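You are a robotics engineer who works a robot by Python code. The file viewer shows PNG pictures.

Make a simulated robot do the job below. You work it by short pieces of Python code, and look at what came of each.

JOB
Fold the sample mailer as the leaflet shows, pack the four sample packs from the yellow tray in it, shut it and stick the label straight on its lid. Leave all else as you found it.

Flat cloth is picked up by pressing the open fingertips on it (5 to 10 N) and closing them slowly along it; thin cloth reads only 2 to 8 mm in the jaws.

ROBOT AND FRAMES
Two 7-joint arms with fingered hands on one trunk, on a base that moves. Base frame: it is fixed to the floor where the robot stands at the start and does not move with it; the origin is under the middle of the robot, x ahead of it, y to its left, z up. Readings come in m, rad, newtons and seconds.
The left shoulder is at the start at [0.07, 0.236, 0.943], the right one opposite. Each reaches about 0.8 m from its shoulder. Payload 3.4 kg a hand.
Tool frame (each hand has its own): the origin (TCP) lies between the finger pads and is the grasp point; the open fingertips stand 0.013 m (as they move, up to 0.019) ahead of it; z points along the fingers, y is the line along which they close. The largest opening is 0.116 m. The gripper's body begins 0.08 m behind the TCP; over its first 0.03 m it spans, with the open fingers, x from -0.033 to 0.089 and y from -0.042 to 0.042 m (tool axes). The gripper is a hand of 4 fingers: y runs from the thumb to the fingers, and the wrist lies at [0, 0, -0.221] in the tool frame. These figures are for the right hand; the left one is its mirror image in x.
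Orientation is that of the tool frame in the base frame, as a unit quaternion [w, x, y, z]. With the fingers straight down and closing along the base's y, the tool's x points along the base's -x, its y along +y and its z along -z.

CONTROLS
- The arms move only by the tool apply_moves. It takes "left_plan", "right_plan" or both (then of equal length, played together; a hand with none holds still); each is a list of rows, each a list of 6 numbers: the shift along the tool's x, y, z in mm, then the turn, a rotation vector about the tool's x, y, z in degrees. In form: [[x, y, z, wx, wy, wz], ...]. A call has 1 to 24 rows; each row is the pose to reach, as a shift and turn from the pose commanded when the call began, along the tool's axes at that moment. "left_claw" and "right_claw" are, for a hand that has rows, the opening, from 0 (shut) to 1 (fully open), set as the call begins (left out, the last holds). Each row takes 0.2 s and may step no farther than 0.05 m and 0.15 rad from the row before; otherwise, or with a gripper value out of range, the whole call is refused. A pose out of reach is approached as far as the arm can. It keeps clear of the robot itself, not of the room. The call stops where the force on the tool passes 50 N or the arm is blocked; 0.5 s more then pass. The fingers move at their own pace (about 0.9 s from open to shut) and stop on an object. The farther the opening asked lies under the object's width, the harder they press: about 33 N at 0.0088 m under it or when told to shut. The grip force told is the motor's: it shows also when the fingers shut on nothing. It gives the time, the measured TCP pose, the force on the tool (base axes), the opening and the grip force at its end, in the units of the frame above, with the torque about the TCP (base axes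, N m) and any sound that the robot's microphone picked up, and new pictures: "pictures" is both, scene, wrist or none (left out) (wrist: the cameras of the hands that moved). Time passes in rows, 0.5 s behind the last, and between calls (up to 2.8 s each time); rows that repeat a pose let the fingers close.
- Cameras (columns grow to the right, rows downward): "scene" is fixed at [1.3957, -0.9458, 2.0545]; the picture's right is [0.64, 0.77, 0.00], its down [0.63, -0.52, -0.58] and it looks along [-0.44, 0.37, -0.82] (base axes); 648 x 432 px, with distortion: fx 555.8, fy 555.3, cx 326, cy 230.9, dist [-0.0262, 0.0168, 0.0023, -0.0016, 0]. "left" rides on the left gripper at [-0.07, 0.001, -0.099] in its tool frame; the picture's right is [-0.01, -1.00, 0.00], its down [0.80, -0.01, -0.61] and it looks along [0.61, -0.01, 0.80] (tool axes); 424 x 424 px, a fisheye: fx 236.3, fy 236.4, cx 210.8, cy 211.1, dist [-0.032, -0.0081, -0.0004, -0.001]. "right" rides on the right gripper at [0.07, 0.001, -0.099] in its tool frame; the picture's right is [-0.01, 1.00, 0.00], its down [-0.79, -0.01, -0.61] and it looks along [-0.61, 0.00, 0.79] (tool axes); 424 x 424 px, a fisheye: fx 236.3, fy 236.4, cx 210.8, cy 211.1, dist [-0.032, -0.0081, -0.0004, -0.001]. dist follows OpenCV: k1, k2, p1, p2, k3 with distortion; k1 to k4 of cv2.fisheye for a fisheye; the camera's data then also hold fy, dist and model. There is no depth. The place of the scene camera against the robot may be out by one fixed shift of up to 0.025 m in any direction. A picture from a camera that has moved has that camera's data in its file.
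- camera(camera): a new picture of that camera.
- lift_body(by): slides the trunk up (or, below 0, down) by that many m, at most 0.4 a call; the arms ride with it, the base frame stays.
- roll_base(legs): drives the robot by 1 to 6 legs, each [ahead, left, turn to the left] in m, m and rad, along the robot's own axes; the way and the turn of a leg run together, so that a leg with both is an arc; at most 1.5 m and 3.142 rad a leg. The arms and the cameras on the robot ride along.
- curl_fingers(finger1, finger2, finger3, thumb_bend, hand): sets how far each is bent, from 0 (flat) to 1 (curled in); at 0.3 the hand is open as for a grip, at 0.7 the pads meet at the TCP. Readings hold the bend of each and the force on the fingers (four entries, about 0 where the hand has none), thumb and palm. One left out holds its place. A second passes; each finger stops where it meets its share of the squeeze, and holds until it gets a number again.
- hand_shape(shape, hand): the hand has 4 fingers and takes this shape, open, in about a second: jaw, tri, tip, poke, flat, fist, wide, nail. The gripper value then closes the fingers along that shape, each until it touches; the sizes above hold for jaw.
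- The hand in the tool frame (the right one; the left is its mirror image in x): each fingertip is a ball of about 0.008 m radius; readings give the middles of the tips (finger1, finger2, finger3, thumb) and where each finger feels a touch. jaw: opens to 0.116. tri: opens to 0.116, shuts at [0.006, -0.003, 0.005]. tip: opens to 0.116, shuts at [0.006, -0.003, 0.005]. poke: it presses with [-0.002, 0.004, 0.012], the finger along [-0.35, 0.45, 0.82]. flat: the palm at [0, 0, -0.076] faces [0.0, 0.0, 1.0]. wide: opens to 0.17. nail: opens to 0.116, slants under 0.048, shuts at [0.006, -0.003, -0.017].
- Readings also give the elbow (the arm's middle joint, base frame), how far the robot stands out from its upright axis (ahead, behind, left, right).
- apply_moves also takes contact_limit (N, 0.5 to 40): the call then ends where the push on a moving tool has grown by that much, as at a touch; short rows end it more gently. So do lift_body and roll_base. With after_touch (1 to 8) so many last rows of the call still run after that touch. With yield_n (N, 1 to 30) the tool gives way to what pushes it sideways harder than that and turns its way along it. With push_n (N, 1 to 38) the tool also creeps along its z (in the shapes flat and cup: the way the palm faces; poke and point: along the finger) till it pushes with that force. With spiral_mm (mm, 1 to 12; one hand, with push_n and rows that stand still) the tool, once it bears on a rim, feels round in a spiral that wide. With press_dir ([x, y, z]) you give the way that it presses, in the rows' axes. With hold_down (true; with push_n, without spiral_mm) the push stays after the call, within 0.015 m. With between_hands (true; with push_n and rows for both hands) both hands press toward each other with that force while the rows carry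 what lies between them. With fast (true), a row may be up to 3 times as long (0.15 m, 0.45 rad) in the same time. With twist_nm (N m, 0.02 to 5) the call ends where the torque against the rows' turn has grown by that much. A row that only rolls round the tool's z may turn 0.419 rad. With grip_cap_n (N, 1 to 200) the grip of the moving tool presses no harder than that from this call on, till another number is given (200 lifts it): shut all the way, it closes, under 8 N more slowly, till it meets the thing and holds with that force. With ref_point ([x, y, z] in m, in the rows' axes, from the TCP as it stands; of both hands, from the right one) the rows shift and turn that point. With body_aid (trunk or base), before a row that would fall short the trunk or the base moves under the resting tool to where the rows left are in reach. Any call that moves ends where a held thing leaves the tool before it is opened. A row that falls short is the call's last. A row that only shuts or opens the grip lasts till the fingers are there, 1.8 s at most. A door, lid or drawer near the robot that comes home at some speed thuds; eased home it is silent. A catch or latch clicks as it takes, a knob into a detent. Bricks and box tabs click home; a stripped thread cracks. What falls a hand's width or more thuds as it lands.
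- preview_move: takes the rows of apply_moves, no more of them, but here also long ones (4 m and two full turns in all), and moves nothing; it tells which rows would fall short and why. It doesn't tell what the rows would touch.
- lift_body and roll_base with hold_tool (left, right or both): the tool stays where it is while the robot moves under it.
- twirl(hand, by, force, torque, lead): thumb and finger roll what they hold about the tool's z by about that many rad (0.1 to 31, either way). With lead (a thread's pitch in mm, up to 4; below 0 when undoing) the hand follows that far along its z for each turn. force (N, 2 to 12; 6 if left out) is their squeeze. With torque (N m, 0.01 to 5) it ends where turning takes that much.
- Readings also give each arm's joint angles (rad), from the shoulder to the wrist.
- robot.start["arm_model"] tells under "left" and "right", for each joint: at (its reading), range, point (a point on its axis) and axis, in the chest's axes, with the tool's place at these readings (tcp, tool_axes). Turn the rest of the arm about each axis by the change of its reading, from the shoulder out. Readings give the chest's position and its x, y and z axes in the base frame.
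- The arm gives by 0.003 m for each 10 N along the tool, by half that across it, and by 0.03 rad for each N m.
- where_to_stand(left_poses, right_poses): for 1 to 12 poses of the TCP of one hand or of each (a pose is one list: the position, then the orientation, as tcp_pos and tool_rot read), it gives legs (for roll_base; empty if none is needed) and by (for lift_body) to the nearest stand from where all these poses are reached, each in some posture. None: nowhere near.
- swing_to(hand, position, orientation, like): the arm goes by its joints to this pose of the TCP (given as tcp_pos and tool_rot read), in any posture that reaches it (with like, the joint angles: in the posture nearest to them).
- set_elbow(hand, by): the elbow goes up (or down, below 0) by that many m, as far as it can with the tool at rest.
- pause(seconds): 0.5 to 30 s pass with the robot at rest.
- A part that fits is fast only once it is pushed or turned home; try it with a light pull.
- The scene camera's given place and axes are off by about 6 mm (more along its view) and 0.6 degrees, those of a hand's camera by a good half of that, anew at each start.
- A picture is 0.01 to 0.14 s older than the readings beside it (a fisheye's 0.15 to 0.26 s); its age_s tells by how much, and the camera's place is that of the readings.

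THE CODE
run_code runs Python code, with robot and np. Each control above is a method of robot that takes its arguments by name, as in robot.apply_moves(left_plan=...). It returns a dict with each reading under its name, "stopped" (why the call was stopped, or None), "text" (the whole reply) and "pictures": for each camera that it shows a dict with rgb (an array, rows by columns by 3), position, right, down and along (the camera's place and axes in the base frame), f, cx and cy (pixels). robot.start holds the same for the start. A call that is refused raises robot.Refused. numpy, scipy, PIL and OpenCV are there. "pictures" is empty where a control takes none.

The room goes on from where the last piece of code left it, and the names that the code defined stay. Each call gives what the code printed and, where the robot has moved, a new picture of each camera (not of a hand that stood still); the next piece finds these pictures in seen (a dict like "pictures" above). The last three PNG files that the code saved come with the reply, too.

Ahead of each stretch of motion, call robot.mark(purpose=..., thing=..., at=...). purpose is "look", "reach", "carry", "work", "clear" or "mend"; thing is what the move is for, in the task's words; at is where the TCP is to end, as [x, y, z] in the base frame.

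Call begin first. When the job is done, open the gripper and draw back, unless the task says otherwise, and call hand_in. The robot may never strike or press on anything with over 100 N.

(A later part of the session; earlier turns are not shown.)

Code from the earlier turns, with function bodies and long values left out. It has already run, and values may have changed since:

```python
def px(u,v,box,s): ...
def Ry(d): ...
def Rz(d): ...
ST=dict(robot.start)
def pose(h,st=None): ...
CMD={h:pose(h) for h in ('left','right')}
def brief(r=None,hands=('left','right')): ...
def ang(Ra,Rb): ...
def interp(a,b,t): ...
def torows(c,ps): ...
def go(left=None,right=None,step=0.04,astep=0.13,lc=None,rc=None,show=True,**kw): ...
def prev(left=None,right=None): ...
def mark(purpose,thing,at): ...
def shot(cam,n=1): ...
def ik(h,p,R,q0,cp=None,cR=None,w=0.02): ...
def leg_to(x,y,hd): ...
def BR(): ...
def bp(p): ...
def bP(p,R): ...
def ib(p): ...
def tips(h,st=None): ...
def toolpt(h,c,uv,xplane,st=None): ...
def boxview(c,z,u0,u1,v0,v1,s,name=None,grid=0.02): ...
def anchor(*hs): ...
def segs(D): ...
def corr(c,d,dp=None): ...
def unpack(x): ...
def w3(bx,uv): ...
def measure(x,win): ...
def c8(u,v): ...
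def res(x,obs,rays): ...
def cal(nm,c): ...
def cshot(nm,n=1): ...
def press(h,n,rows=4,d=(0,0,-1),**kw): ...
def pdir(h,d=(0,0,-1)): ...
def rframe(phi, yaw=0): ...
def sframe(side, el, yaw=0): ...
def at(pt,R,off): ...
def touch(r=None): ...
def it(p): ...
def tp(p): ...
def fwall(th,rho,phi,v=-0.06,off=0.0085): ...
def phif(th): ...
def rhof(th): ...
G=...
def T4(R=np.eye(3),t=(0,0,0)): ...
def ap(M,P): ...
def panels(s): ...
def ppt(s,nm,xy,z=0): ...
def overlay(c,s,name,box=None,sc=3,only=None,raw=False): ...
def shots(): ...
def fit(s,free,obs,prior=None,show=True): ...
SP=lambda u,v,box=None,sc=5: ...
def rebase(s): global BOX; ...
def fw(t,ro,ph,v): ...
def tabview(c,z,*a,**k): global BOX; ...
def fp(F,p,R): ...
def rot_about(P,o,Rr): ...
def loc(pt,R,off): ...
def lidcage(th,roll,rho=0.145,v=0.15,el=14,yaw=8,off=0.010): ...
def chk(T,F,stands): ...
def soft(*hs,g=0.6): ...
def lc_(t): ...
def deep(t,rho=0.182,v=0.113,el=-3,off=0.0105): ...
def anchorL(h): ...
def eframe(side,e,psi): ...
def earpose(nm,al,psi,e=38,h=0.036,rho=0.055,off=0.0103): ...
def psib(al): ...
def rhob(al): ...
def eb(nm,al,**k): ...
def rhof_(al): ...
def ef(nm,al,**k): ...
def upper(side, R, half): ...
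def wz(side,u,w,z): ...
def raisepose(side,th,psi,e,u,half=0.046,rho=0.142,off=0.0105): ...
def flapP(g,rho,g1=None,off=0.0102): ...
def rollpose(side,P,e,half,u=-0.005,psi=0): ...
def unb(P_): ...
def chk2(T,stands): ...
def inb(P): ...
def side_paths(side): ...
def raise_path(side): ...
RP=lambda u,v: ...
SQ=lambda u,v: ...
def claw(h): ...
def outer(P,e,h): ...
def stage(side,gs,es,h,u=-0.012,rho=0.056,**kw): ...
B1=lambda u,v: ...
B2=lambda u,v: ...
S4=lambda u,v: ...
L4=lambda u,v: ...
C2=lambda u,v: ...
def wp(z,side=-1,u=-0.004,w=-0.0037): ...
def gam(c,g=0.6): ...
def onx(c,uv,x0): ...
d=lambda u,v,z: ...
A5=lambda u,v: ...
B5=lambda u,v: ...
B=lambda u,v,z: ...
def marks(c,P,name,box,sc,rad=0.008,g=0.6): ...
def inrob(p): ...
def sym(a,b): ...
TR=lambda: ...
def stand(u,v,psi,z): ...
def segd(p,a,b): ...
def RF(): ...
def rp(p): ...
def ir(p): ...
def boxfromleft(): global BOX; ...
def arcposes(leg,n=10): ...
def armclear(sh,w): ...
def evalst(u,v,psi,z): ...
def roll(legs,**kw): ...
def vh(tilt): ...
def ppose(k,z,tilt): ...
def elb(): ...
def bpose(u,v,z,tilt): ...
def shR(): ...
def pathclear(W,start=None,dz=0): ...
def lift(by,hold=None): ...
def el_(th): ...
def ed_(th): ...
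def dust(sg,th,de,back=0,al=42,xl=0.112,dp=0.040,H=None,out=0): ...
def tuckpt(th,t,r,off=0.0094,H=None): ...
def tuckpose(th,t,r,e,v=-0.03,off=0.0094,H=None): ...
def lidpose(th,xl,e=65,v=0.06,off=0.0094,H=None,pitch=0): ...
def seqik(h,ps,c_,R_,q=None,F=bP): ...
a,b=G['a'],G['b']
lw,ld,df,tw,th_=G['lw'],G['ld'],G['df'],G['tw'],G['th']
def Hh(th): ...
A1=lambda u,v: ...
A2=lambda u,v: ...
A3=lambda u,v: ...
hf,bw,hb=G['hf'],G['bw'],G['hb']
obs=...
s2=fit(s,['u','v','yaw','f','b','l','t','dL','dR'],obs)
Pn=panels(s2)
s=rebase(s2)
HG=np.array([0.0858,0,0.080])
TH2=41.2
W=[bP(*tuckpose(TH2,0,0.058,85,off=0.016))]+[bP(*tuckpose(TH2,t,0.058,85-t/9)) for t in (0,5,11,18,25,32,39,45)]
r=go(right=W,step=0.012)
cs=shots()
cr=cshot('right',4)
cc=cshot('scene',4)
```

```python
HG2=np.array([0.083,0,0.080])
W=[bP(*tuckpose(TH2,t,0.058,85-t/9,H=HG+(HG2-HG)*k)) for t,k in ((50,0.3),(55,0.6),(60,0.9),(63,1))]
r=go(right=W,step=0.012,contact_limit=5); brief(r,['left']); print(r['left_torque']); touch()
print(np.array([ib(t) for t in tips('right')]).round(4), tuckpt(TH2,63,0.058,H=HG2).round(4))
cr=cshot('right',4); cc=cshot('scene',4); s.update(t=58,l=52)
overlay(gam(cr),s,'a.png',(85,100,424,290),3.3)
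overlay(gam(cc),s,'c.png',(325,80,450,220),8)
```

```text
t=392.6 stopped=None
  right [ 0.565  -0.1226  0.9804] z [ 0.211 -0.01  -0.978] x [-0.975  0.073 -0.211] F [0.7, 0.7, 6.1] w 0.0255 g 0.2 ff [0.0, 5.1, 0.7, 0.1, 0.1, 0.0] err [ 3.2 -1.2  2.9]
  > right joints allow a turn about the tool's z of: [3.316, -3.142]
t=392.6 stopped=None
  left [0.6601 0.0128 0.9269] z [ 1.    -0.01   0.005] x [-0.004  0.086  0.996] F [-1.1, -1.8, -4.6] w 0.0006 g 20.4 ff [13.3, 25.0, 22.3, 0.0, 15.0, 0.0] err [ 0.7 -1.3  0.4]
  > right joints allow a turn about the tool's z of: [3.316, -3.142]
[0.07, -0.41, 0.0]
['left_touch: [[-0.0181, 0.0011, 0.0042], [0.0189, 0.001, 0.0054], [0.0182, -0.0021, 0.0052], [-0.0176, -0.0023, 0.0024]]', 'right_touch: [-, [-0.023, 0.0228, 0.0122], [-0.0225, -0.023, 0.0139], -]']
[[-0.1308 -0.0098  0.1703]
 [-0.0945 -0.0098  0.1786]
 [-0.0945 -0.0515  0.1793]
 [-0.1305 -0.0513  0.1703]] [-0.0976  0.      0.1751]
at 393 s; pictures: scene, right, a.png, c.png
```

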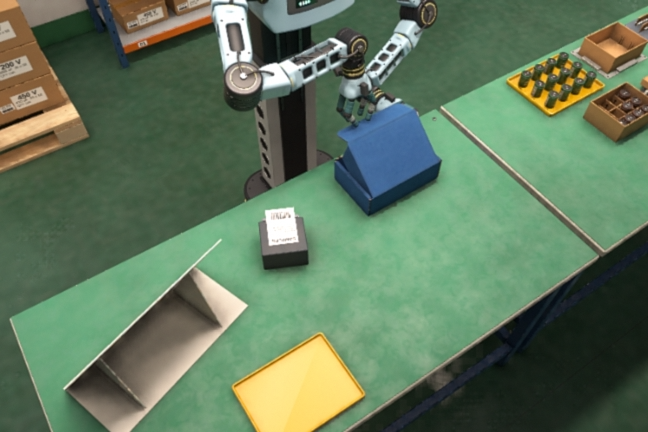

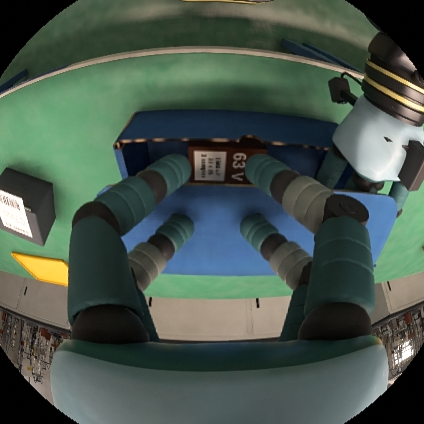

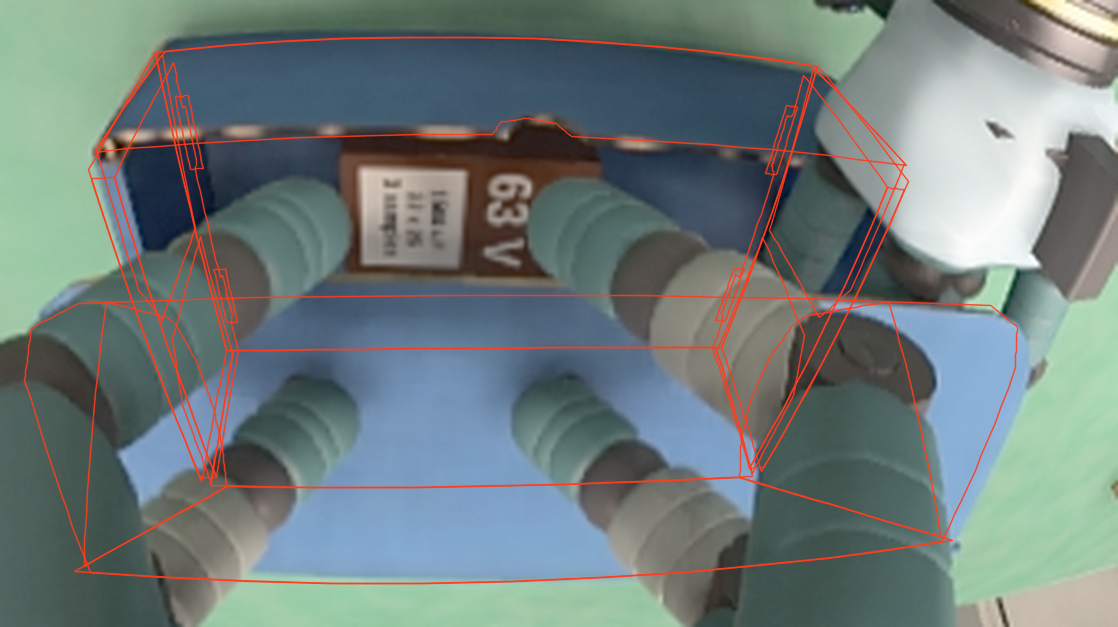

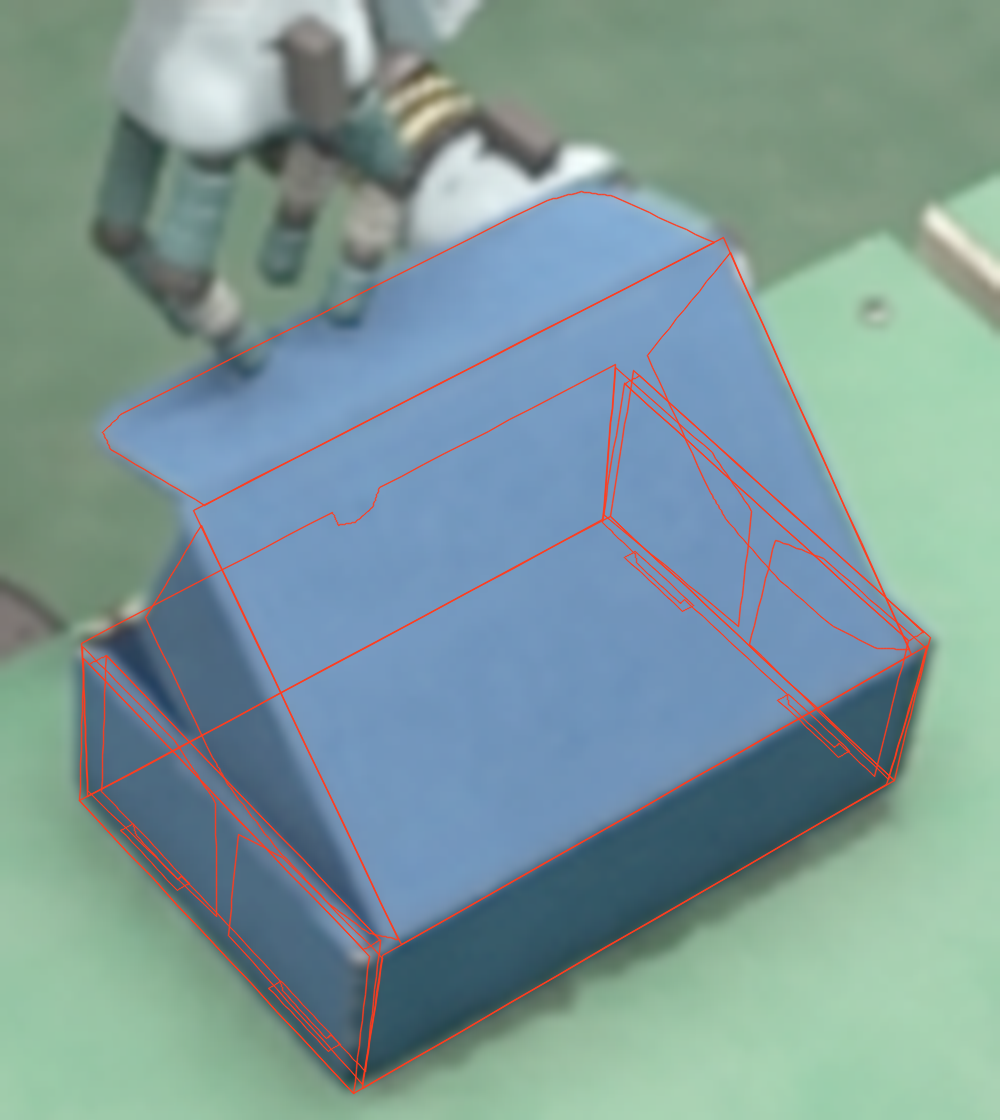

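```python
def lidpose(th,xl,e=72,v=0.065,off=0.0094,H=None,pitch=-4):
    H=HG if H is None else H
    return loc(H+xl*el_(th)-off*ed_(th)+[0,v,0],Ry(-pitch)@eframe(1,e,0),[-0.019,-0.019,0.004])
L0=CMD['left']; print(inb(L0))
def vl(tilt): return Ry(-tilt)@eframe(1,90,0)
LH=bP(*lidpose(40,0.08,off=0.035)); print(inb(LH))
WL=[L0,(L0[0]+d(-0.028,0.002,-0.003),L0[1]),(L0[0]+d(-0.056,0.006,-0.004),L0[1]),bP([-0.085,0.188,0.122],vl(82)),bP([-0.04,0.202,0.135],vl(55)),bP([0.0,0.2,0.16],vl(28)),(B(0.045,0.14,0.178),interp(bP([0,0,0],vl(28)),LH,0.7)[1]),LH]
extL=[bP(*lidpose(th,0.08)) for th in (40,30,20,10,0)]
prev(left=WL+extL)
prev(left=WL+extL[:3],right=[CMD['right']]*9+[bP(*tuckpose(31,100,0.05,62)),bP(*tuckpose(22,104,0.048,60))])
```

```text
[-0.03   0.113  0.125]
[0.067 0.048 0.167]
every row is in reach
left fingertips at the last pose, as now bent (base frame): [[0.692, -0.062, 0.898], [0.729, -0.065, 0.896], [0.73, -0.054, 0.891], [0.693, -0.05, 0.894]]
every row is in reach
left fingertips at the last pose, as now bent (base frame): [[0.7, -0.062, 0.925], [0.737, -0.065, 0.923], [0.738, -0.054, 0.918], [0.701, -0.05, 0.921]]
right fingertips at the last pose, as now bent (base frame): [[0.568, -0.102, 0.878], [0.6, -0.105, 0.898], [0.597, -0.147, 0.898], [0.565, -0.144, 0.878]]
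at 393 s; pictures: scene
```

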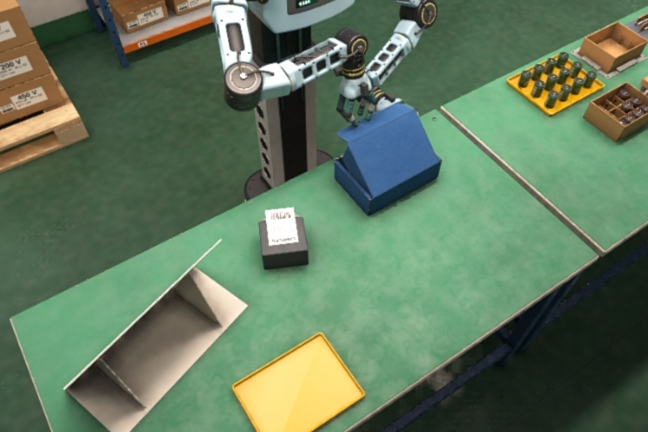

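```python
mark('clear','left dust flap',WL[3][0])
r=go(left=[L0],lc=0.024/0.17); brief(r,['right']); touch()
cr=cshot('right',2); cc=cshot('scene',2); s.update(dL=89)
overlay(gam(cr),s,'a.png',(85,100,424,290),3.3)
overlay(gam(cc),s,'c.png',(325,80,450,220),8)
```

```text
t=394.5 stopped=None
  left [0.6604 0.0128 0.9272] z [ 1.    -0.01   0.003] x [-0.002  0.086  0.996] F [0.0, 1.3, 0.5] w 0.0242 g 0.1 ff [0.1, 0.0, 0.1, 0.0, 0.1, 0.1] err [ 1.  -1.3  0.7]
  > left joints allow a turn about the tool's z of: [4.014, -2.618]
t=394.5 stopped=None
  right [ 0.565  -0.124   0.9798] z [ 0.203 -0.014 -0.979] x [-0.976  0.073 -0.203] F [-0.8, 0.4, 1.2] w 0.0255 g 0.1 ff [0.0, 1.1, 0.6, 0.0, 0.1, 0.0] err [ 3.2 -2.6  2.3]
  > left joints allow a turn about the tool's z of: [4.014, -2.618]
['right_touch: [-, [-0.0141, 0.0245, 0.0149], [-0.0137, -0.0224, 0.0139], -]']
at 395 s; pictures: scene, left, a.png, c.png
```

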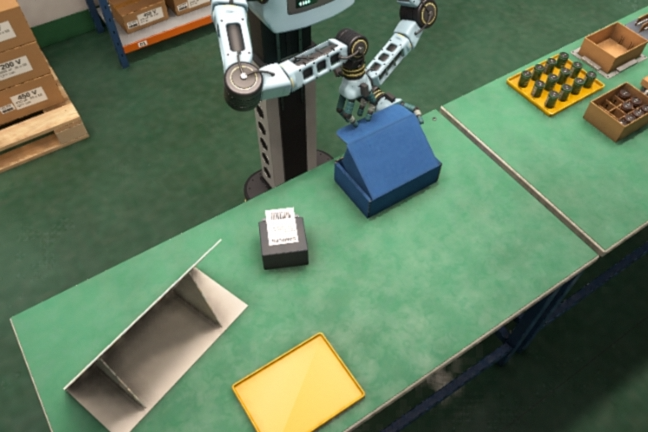

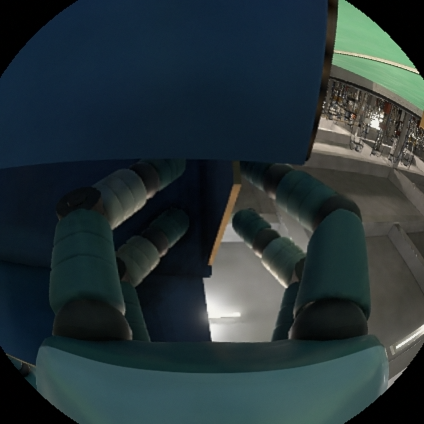

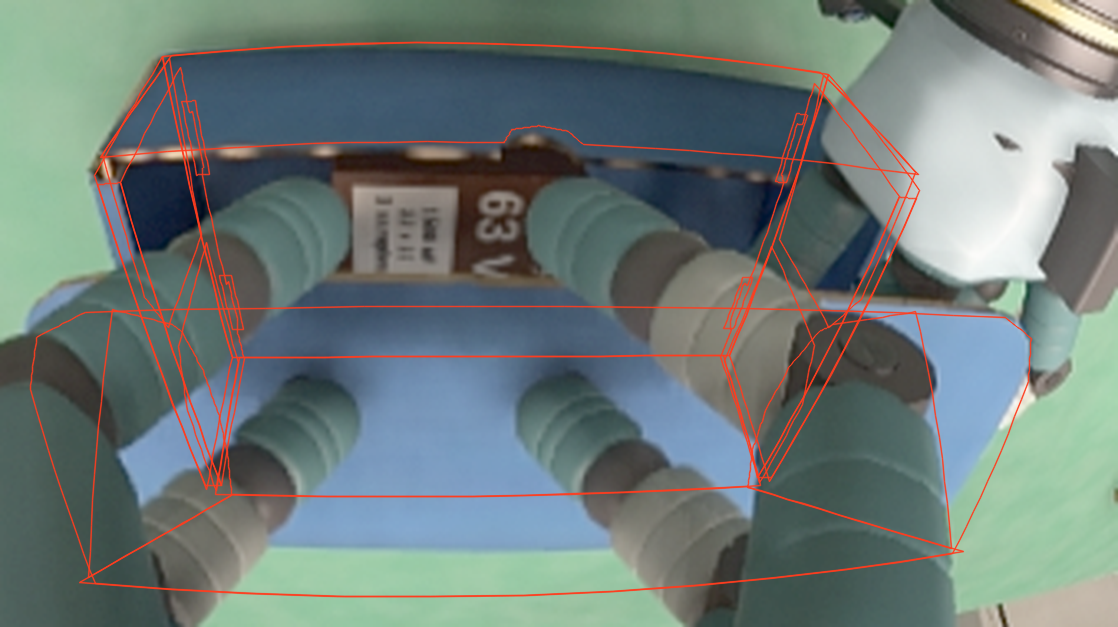

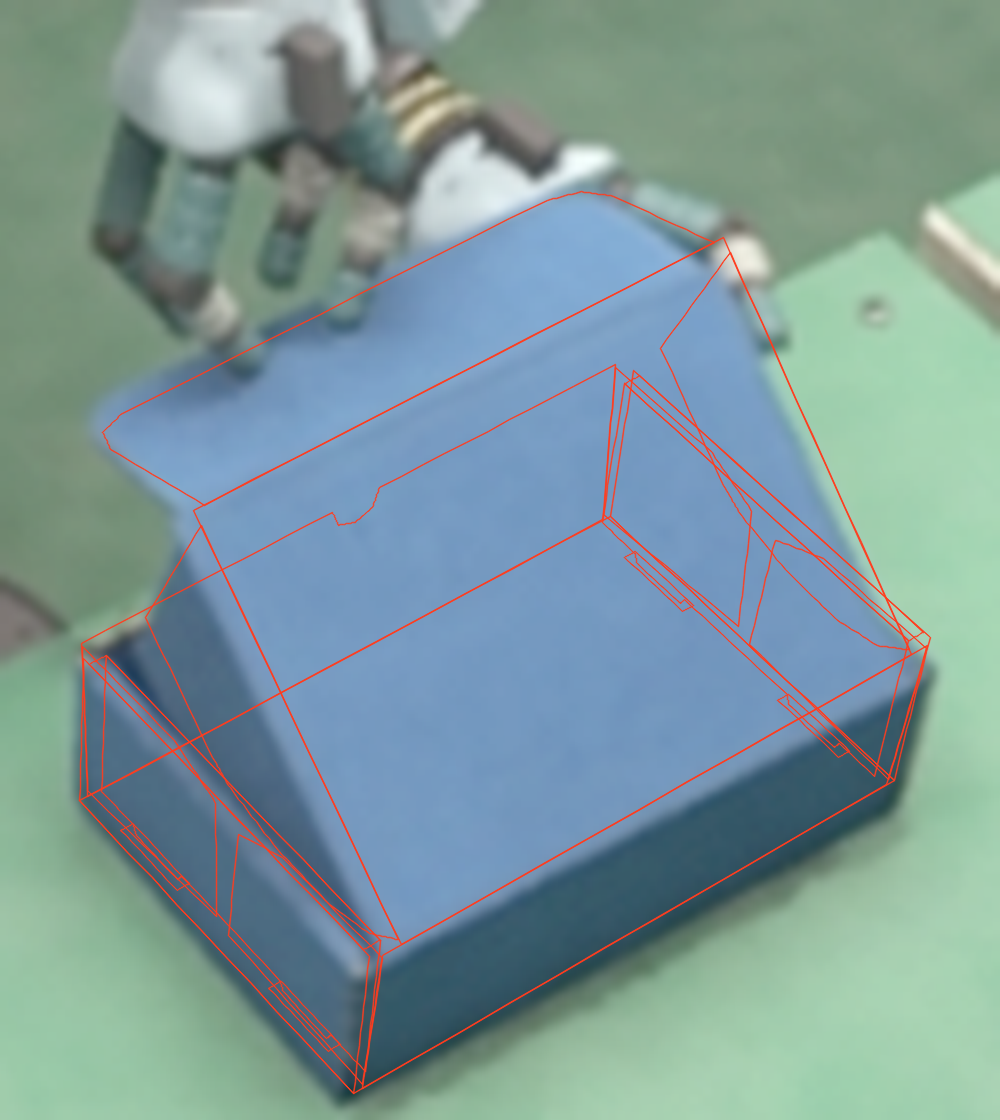

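```python
cr=cshot('right',4); cc=cshot('scene',4); cl=cshot('left',4)
overlay(gam(cr),s,'a.png',(85,100,424,290),3.3,raw=True)
overlay(gam(cl,0.45),s,'b.png',(100,0,424,330),3,raw=True)
overlay(gam(cc),s,'c.png',(325,80,450,220),8,raw=True)
```

```text
at 395 s; pictures: a.png, b.png, c.png
```

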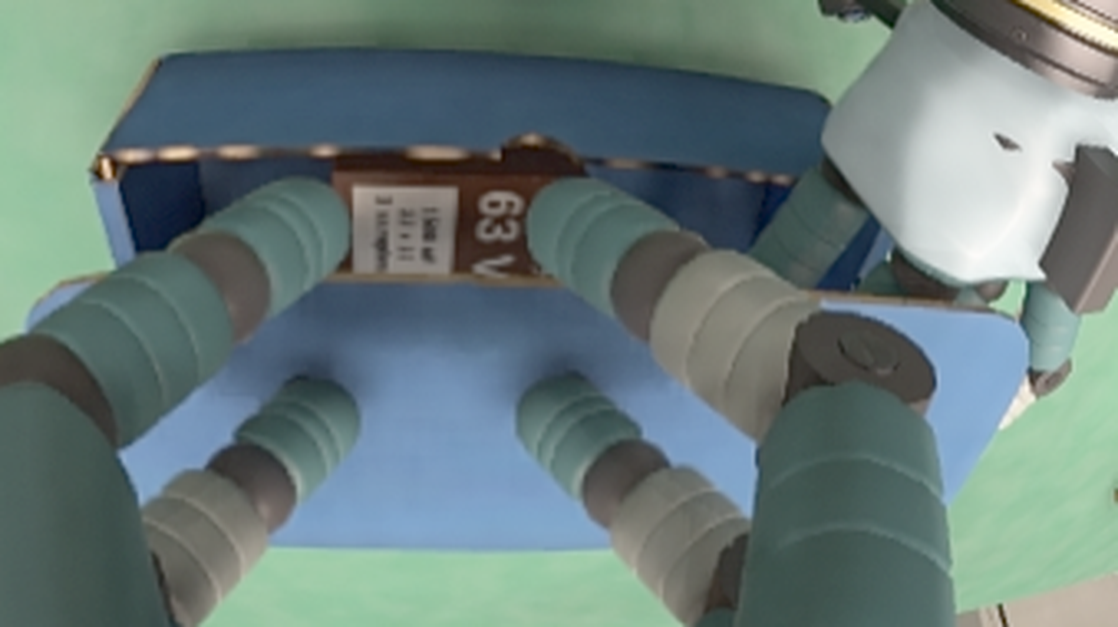

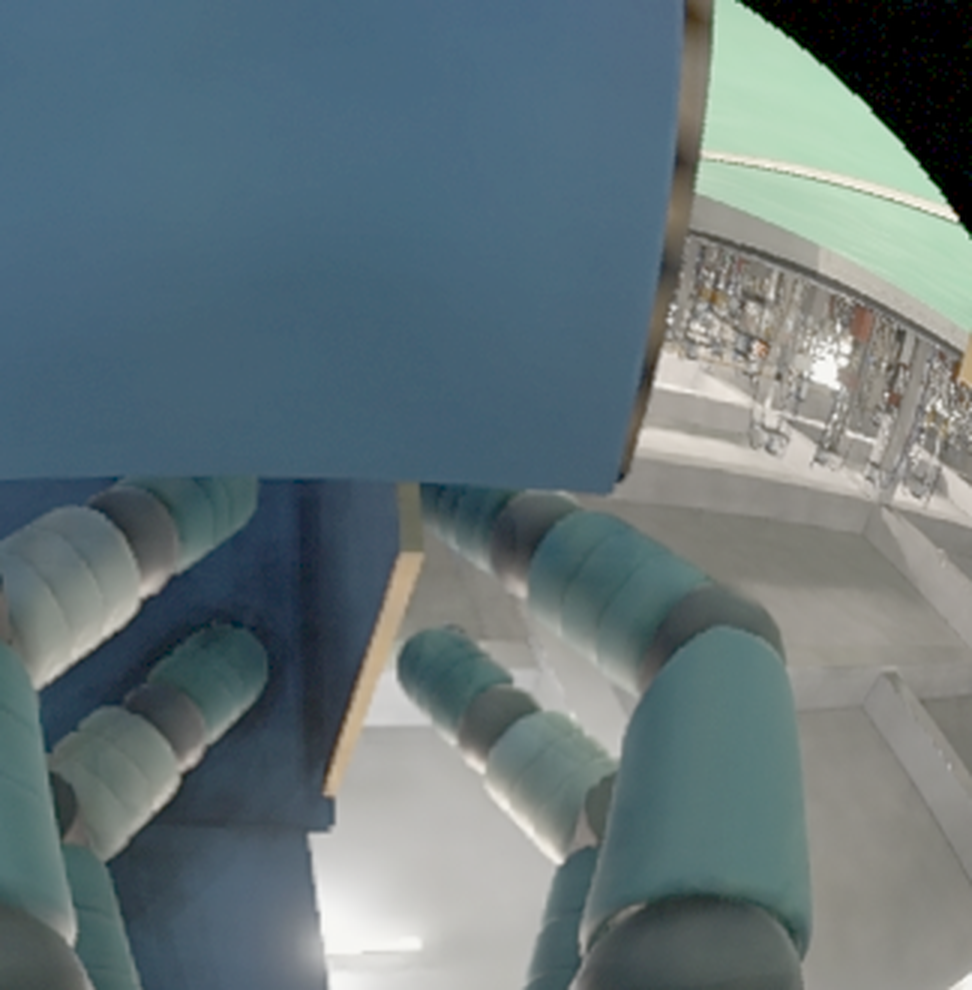

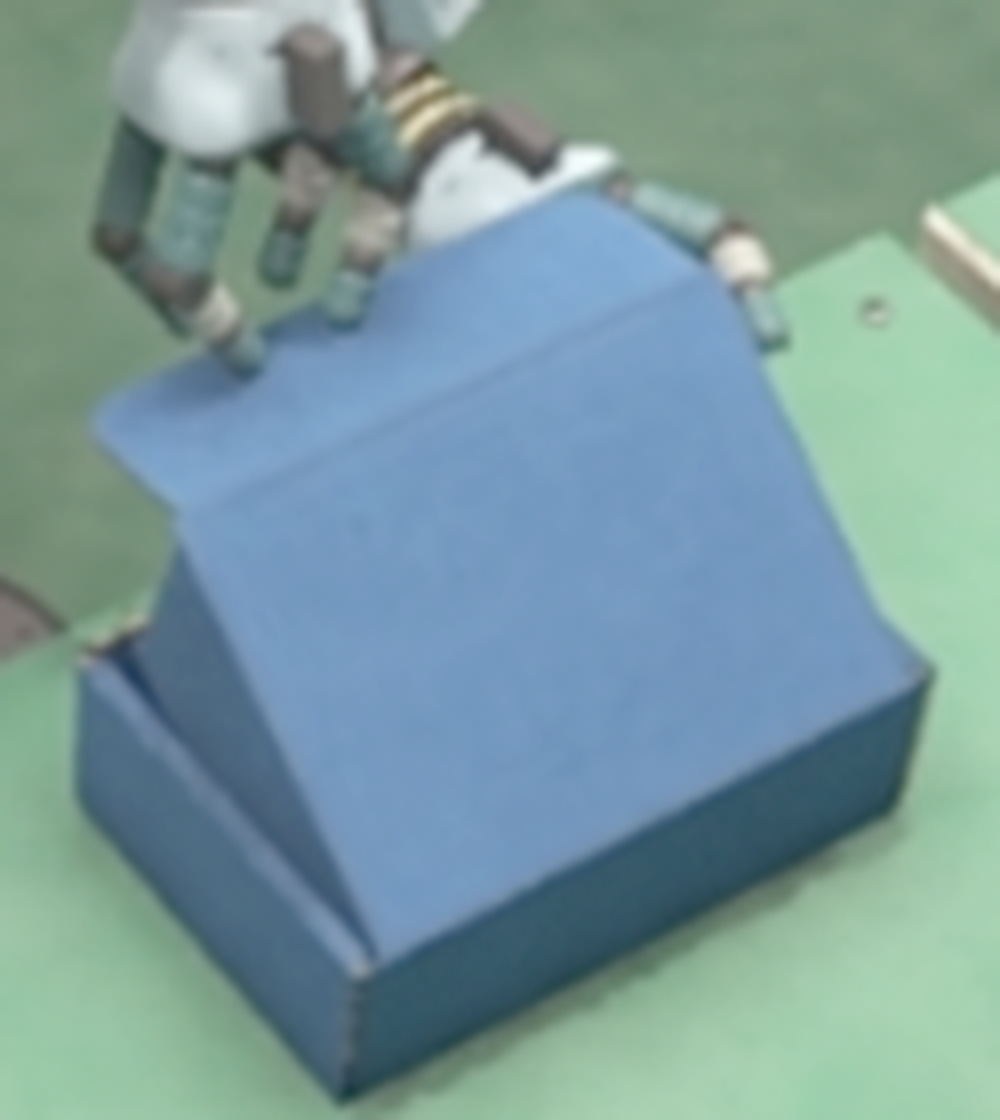

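```python
A1=lambda u,v:px(u,v,(85,100),3.3); A2=lambda u,v:px(u,v,(100,0),3); A3=lambda u,v:px(u,v,(325,80),8)
FT=[(hf,-bw),(hf,bw)]; BF=[(-a-.0014,-b),(-a-.0014,b)]; TE=[(th_,-tw),(th_,tw)]; TC=[(0,-tw),(0,tw)]
obs=[(cr,'f',FT,A1(235,152)),(cr,'f',FT,A1(440,153)),(cr,'f',FT,A1(705,171)),(cr,'f',(hf,bw),A1(105,157)),
(cr,'base',(-a-.001,-b),A1(162,56)),(cr,'base',BF,A1(450,49)),(cr,'base',(-a-.001,b),A1(822,93)),
(cr,'t',TE,A1(440,279)),(cr,'t',TE,A1(900,301)),(cr,'t',TC,A1(440,549)),
(cl,'f',(hf,-bw),A2(618,490)),(cl,'dL',(df,-0.135),A2(411,552)),(cl,'l',(ld,lw),A2(328,828)),(cl,'t',TC,A2(220,828)),
(cc,'base',(a,-b),A3(343,1104)),(cc,'base',(-a,-b),A3(76,803)),(cc,'base',(a,b),A3(893,808)),(cc,'l',(ld,-lw),A3(177,518)),(cc,'l',(ld,lw),A3(715,275)),(cc,'l',(0,-lw),A3(378,958)),(cc,'b',(hb,bw),A3(930,675))]
s2=fit(s,['u','v','yaw','f','b','l','t','dL'],obs)
s=rebase(s2); Pn=panels(s)
for k,xy in [('l',(0,0)),('l',(ld,0)),('t',(th_,0)),('f',(hf,0)),('dL',(df,-0.135))]: print(k,xy,ib(ap(Pn[k][0],[xy[0],xy[1],0])).round(4))
print('theta',180-s['b']-s['l'])
print(np.array([ib(t) for t in tips('left')]).round(4)); print(np.array([ib(t) for t in tips('right')]).round(4))
```

```text
{'u': 0.0058, 'v': -0.0026, 'yaw': -2.4244, 'f': 84.9716, 'b': 88.5042, 'l': 57.1701, 't': 39.7875, 'dL': 90.1915}
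res [-0.1  0.1  0.3 -0.2 -0.3  0.8 -0.4 -0.6  0.4  0.7  0.4 -0.6  4.1 -5.8 10.6 -0.   1.2  4.3 -1.6  1.  -0.3 -0.3  0.8 -0.4  1.  -0.3 -0.3  0.3  0.3 -1.1  1.1
 -0.7  0.4 -0.6]
l (0, 0) [0.0855 0.     0.0802]
l (0.1638, 0) [-0.0498  0.      0.1725]
t (0.0725, 0) [-0.122   0.      0.1656]
f (0.079, 0) [-0.0903 -0.      0.0797]
dL (0.069, -0.135) [-0.0649  0.1168  0.0993]
theta 34.32574105646974
[[-0.0326  0.0913  0.1086]
 [-0.033   0.0944  0.1466]
 [-0.037   0.1339  0.1428]
 [-0.0364  0.1321  0.1055]]
[[-0.1361 -0.0144  0.1697]
 [-0.0994 -0.0113  0.1767]
 [-0.098  -0.0545  0.1786]
 [-0.134  -0.0558  0.1699]]
at 395 s; pictures: none, as the robot has not moved
```

```python
HG=np.array([0.0855,0,0.0802]); TH2=34.3
def ridgepose(z,v=0.1285,u=-0.025,e=32): return loc([u,v,z],eframe(1,e,0),[0,0.020,0.004])
anchor('left'); L0=CMD['left']; LH=bP(*ridgepose(0.103,0.133)); print(inb(LH), ST['left_fingertips'])
L3=bP([-0.092,0.19,0.125],Rz(-12)@vl(82))
WL=[(L0[0]+d(-0.028,0.002,-0.002),L0[1]),(L0[0]+d(-0.056,0.006,-0.003),L0[1]),L3,(B(-0.06,0.195,0.125),interp(L3,LH,0.5)[1]),(B(-0.03,0.17,0.105),interp(L3,LH,0.9)[1]),LH]
prev(left=WL+[bP(*ridgepose(0.088))])
```

```text
[-0.025  0.147  0.088] [[-0.0189, 0.0203, 0.0048], [0.0192, 0.0204, 0.0049], [0.0188, -0.0195, 0.0053], [-0.0185, -0.0208, 0.0055]]
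every row is in reach
left fingertips at the last pose, as now bent (base frame): [[0.658, 0.029, 0.888], [0.696, 0.023, 0.888], [0.698, 0.044, 0.854], [0.661, 0.049, 0.854]]
at 395 s; pictures: scene
```

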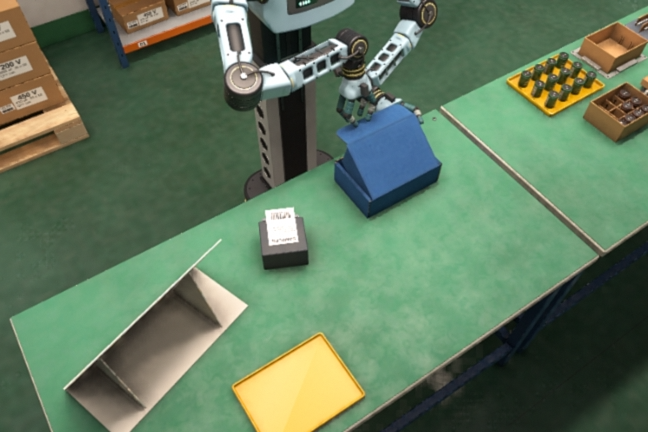

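```python
mark('reach','left wall of the mailer (to steady it)',bP(*ridgepose(0.088))[0])
r=go(left=WL,step=[0.015,0.028,0.035,0.04,0.04,0.012]); brief(r,['right'])
print(np.array([ib(t) for t in tips('left')]).round(4))
cr=cshot('right',3); cc=cshot('scene',3); cl=cshot('left',3)
overlay(gam(cr),s,'a.png',(85,100,424,290),3.3)
overlay(gam(cl),s,'b.png',None,2.6)
overlay(gam(cc),s,'c.png',(325,80,450,220),8)
```

```text
t=399.9 stopped=None
  left [0.6803 0.0455 0.8895] z [-0.103 -0.844 -0.526] x [ 0.993 -0.117 -0.005] F [0.6, -0.3, 0.5] w 0.024 g 0.1 ff [0.1, 0.0, 0.0, 0.1, 0.0, 0.0] err [ 1.   0.2 -0.2]
  > left joints allow a turn about the tool's z of: [4.363, -2.269]
t=399.9 stopped=None
  right [ 0.5651 -0.1231  0.9788] z [ 0.203 -0.016 -0.979] x [-0.976  0.073 -0.203] F [-0.9, 0.2, 1.3] w 0.0251 g 0.1 ff [0.0, 0.2, 1.0, 0.0, 0.0, 0.0] err [ 3.3 -1.7  1.3]
  > left joints allow a turn about the tool's z of: [4.363, -2.269]
[[-0.0428  0.1325  0.1028]
 [-0.0047  0.1324  0.1027]
 [-0.0053  0.1531  0.0685]
 [-0.0426  0.1535  0.0675]]
at 400 s; pictures: scene, left, a.png, b.png, c.png
```

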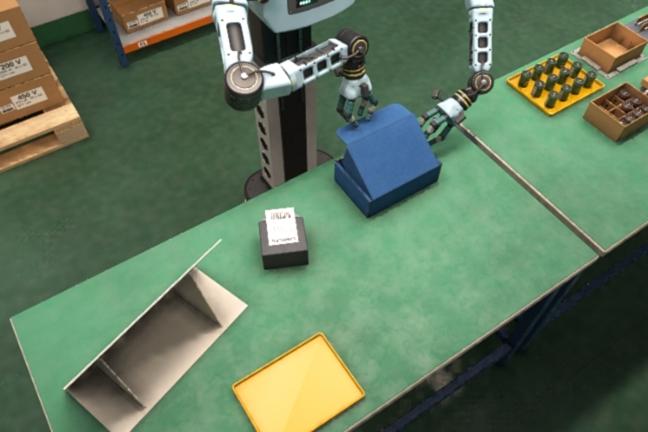

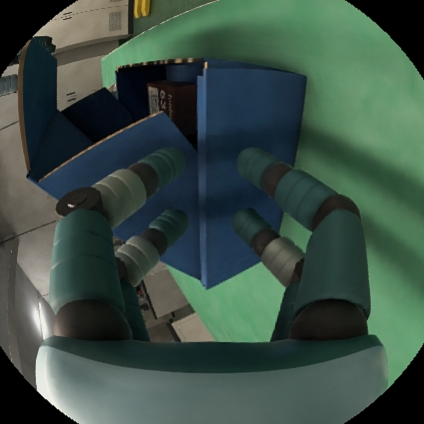

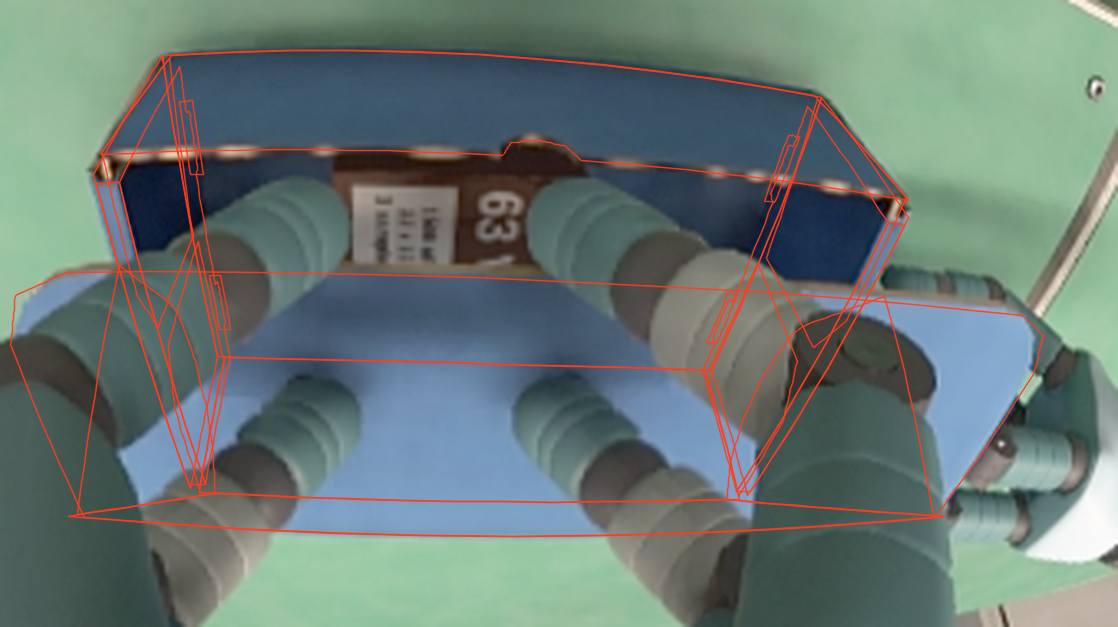

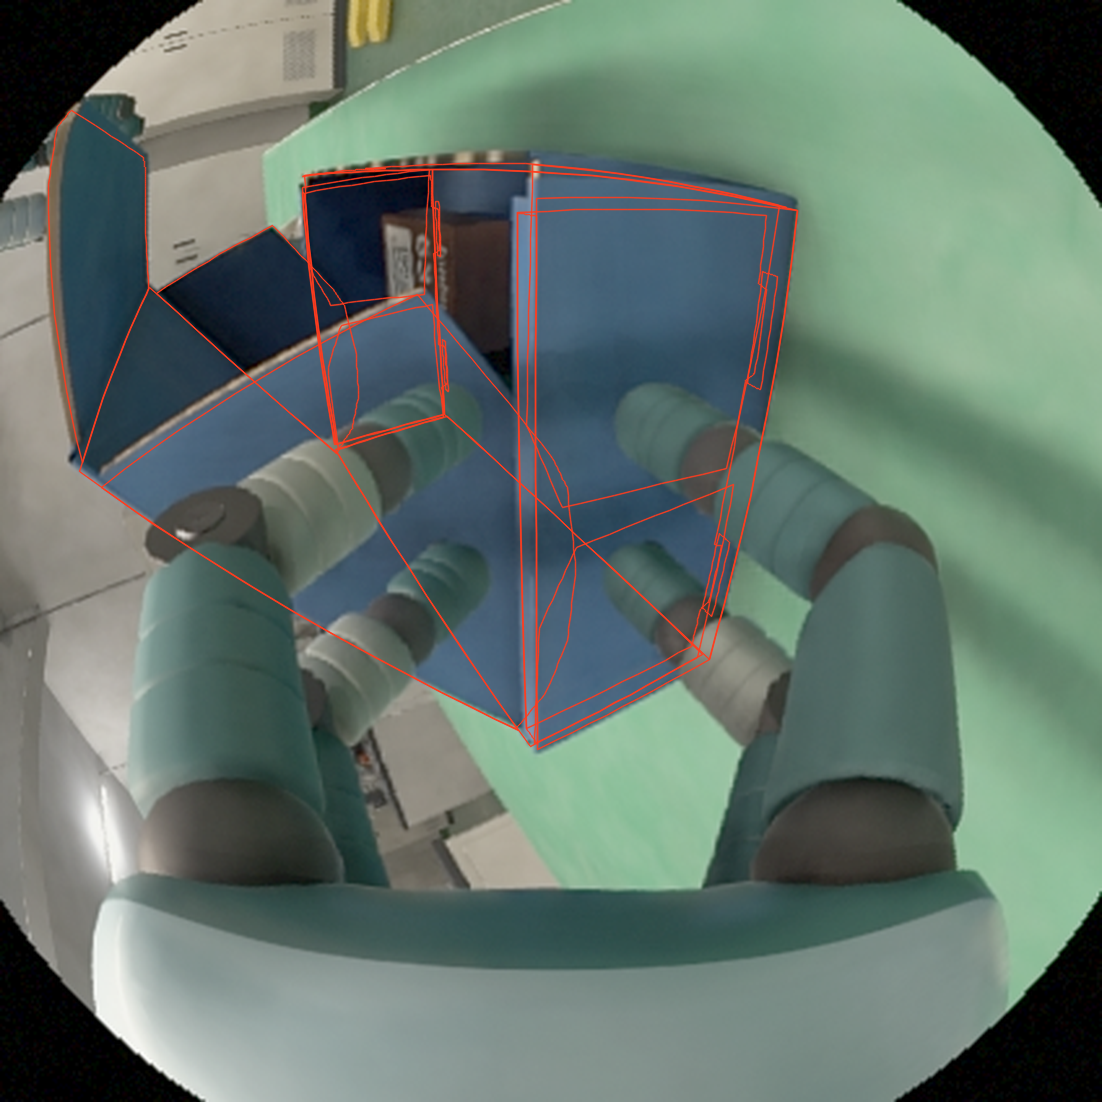

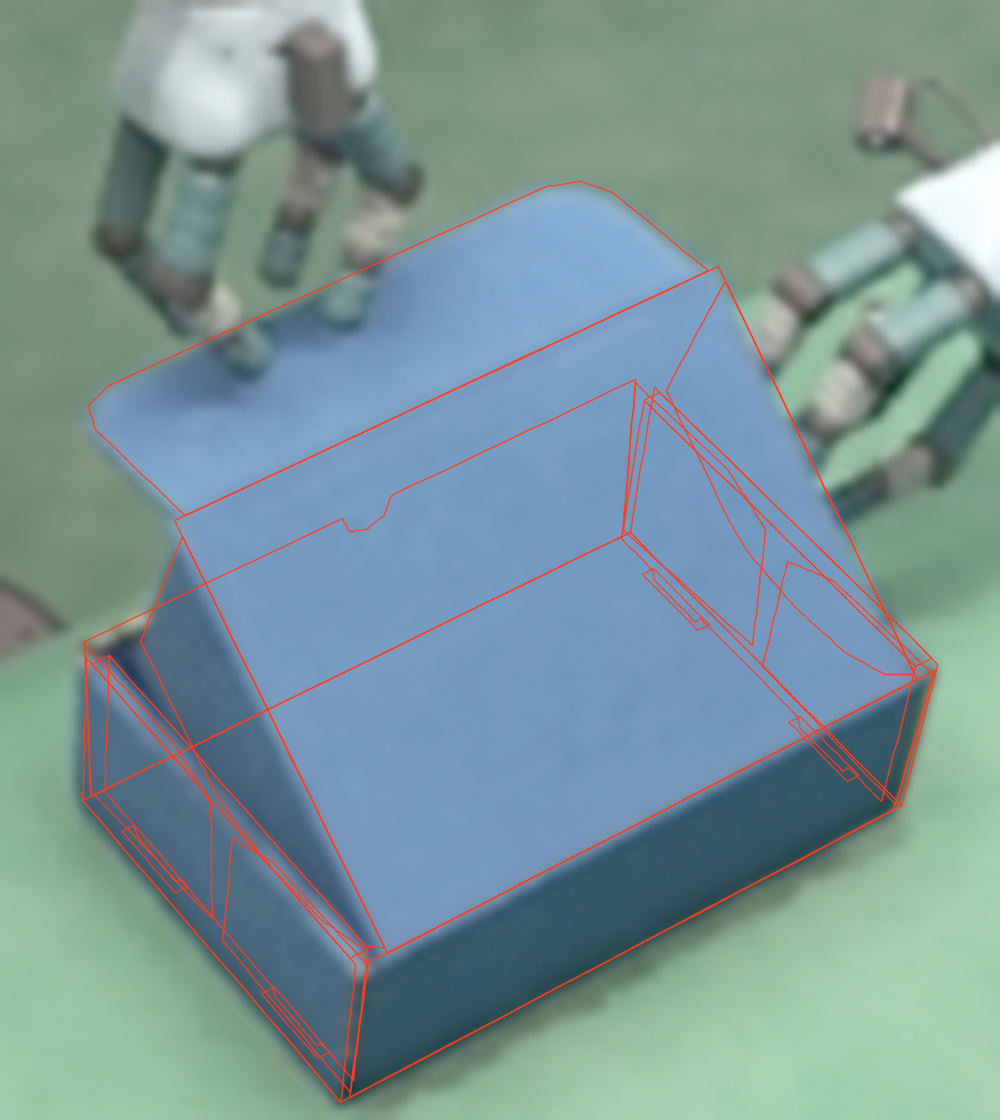

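```python
EO=np.array([-0.0015,0,-0.001])
def tk(th,t,r_,e,off=0.0094):
    p,R=tuckpose(th,t,r_,e,off=off,v=-0.02); return bP(p+EO,R)
mark('work','left wall of the mailer (to steady it)',bP(*ridgepose(0.088))[0])
r=go(left=[bP(*ridgepose(0.097,0.129)),bP(*ridgepose(0.091,0.1282))],right=[tk(TH2,40,0.055,80,off=0.012),tk(TH2,40,0.061,80,off=0.0105)],step=0.007)
r=press('left',14,rows=5,hold_down=True); touch(); brief(r,['right'])
print(np.array([ib(t) for t in tips('left')]).round(4)); print(np.array([ib(t) for t in tips('right')]).round(4))
cl=cshot('left',3); overlay(gam(cl),s,'b.png',None,2.6,only=['l','t','f','dL','sL','base'])
```

```text
t=401.9 stopped=None
  left [0.6778 0.0396 0.8761] z [-0.103 -0.844 -0.526] x [ 0.993 -0.117 -0.005] F [-0.1, 0.7, -0.4] w 0.024 g 0.1 ff [0.0, 0.5, 0.1, 0.0, 0.0, 0.1] err [-0.9 -1.  -1.6]
  right [ 0.5552 -0.1114  0.9801] z [ 0.171 -0.019 -0.985] x [-0.978  0.123 -0.172] F [0.3, -0.6, 0.8] w 0.0248 g 0.2 ff [0.0, 0.0, 0.9, 0.0, 0.1, 0.0] err [ 2.7 -3.8  1.1]
  > left joints allow a turn about the tool's z of: [4.363, -2.269]
  > right joints allow a turn about the tool's z of: [3.316, -3.142]
t=403.5 stopped=None
  left [0.6793 0.0418 0.8694] z [-0.101 -0.851 -0.516] x [ 0.993 -0.116 -0.003] F [1.5, 3.4, 11.6] w 0.0246 g 0.0 ff [6.0, 6.7, 0.0, 0.0, 0.0, 0.0] err [0. 0. 0.]
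  > left joints allow a turn about the tool's z of: [4.363, -2.269]
['left_touch: [[-0.0191, 0.0189, 0.0096], [0.0184, 0.0198, 0.0098], -, -]', 'right_touch: [-, -, [-0.0139, -0.0217, 0.0138], -]']
t=403.5 stopped=None
  right [ 0.5554 -0.1095  0.9802] z [ 0.171 -0.019 -0.985] x [-0.978  0.123 -0.172] F [0.2, 1.4, 0.8] w 0.0248 g 0.1 ff [0.0, 0.0, 0.8, 0.1, 0.0, 0.1] err [ 2.9 -1.9  1.2]
  > left joints allow a turn about the tool's z of: [4.363, -2.269]
[[-0.043   0.1282  0.0847]
 [-0.0055  0.1272  0.0849]
 [-0.0058  0.1491  0.0484]
 [-0.0431  0.1495  0.0473]]
[[-0.1466 -0.0002  0.1707]
 [-0.1097 -0.0014  0.1779]
 [-0.1098 -0.0431  0.177 ]
 [-0.1466 -0.0417  0.1708]]
at 404 s; pictures: scene, right, left, b.png
```

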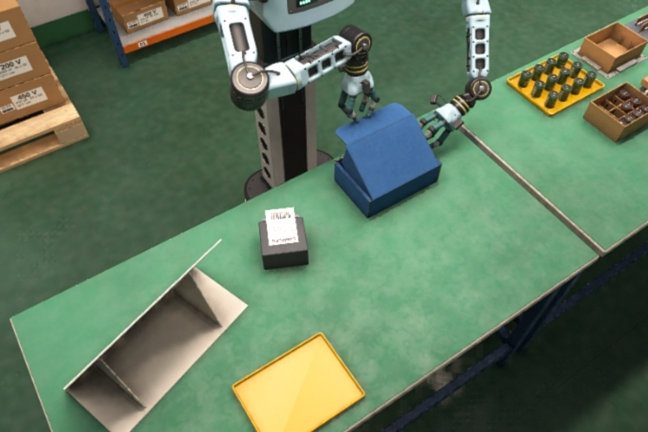

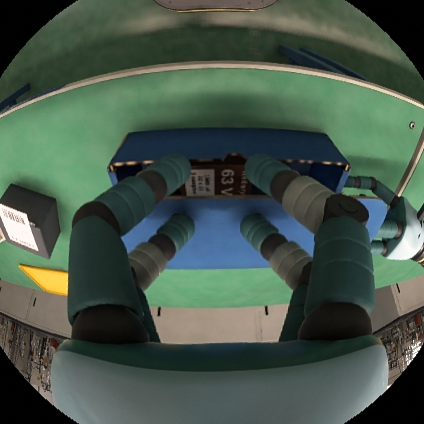

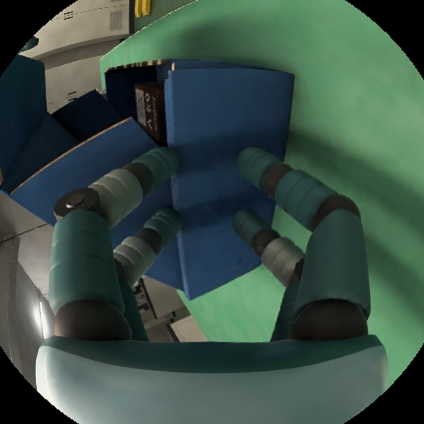

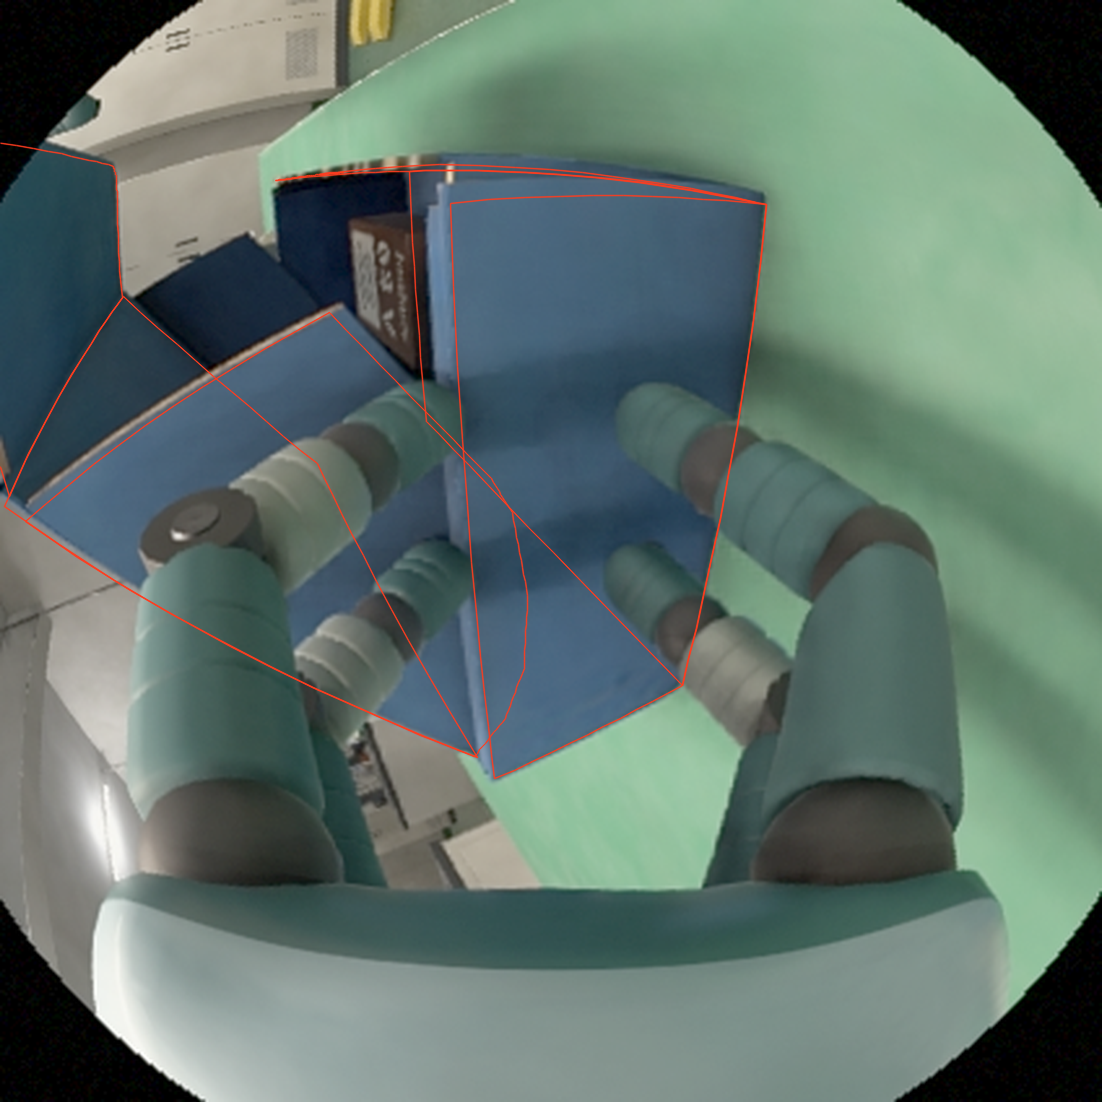

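```python
W=[tk(TH2,t,np.interp(t,[40,72],[0.061,0.054]),np.interp(t,[40,72],[80,72])) for t in (45,50,55,60,66,72)]
mark('work','tuck flap of the lid',tk(22,104,0.048,60)[0])
r=go(right=W,step=0.012); brief(r,['left']); touch()
print(np.array([ib(t) for t in tips('right')]).round(4), tuckpt(TH2,72,0.054).round(4))
s['t']=69
cl=cshot('left',3); overlay(gam(cl),s,'b.png',(0,30,260,260),4,only=['l','t','f','dL','dR'])
cr=cshot('right',3); overlay(gam(cr),s,'a.png',(85,100,424,290),3.3,only=['l','t','f'])
```

```text
t=405.3 stopped=None
  right [ 0.5652 -0.1116  0.9474] z [ 0.306 -0.04  -0.951] x [-0.944  0.113 -0.309] F [-6.3, 0.9, 4.2] w 0.0252 g 0.0 ff [3.6, 5.0, 1.7, 0.0, 0.1, 0.0] err [-0.4 -2.4  1.1]
  > right joints allow a turn about the tool's z of: [4.014, -3.665]
t=405.3 stopped=None
  left [0.6791 0.0391 0.8708] z [-0.101 -0.852 -0.514] x [ 0.993 -0.116 -0.003] F [1.3, 1.3, 15.3] w 0.0241 g 0.0 ff [6.6, 7.8, 0.1, 0.0, 0.0, 0.0] err [-0.2 -2.7  1.4]
  > right joints allow a turn about the tool's z of: [4.014, -3.665]
['left_touch: [[-0.0186, 0.0173, 0.0092], [0.0188, 0.0174, 0.0091], -, -]', 'right_touch: [[0.0144, 0.0226, 0.0146], [-0.0233, 0.0229, 0.0127], [-0.0233, -0.023, 0.0146], -]']
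[[-0.1354 -0.0013  0.1354]
 [-0.0998 -0.0006  0.1471]
 [-0.1006 -0.0436  0.148 ]
 [-0.1353 -0.0428  0.1358]] [-0.0983  0.      0.1469]
at 405 s; pictures: scene, right, b.png, a.png
```

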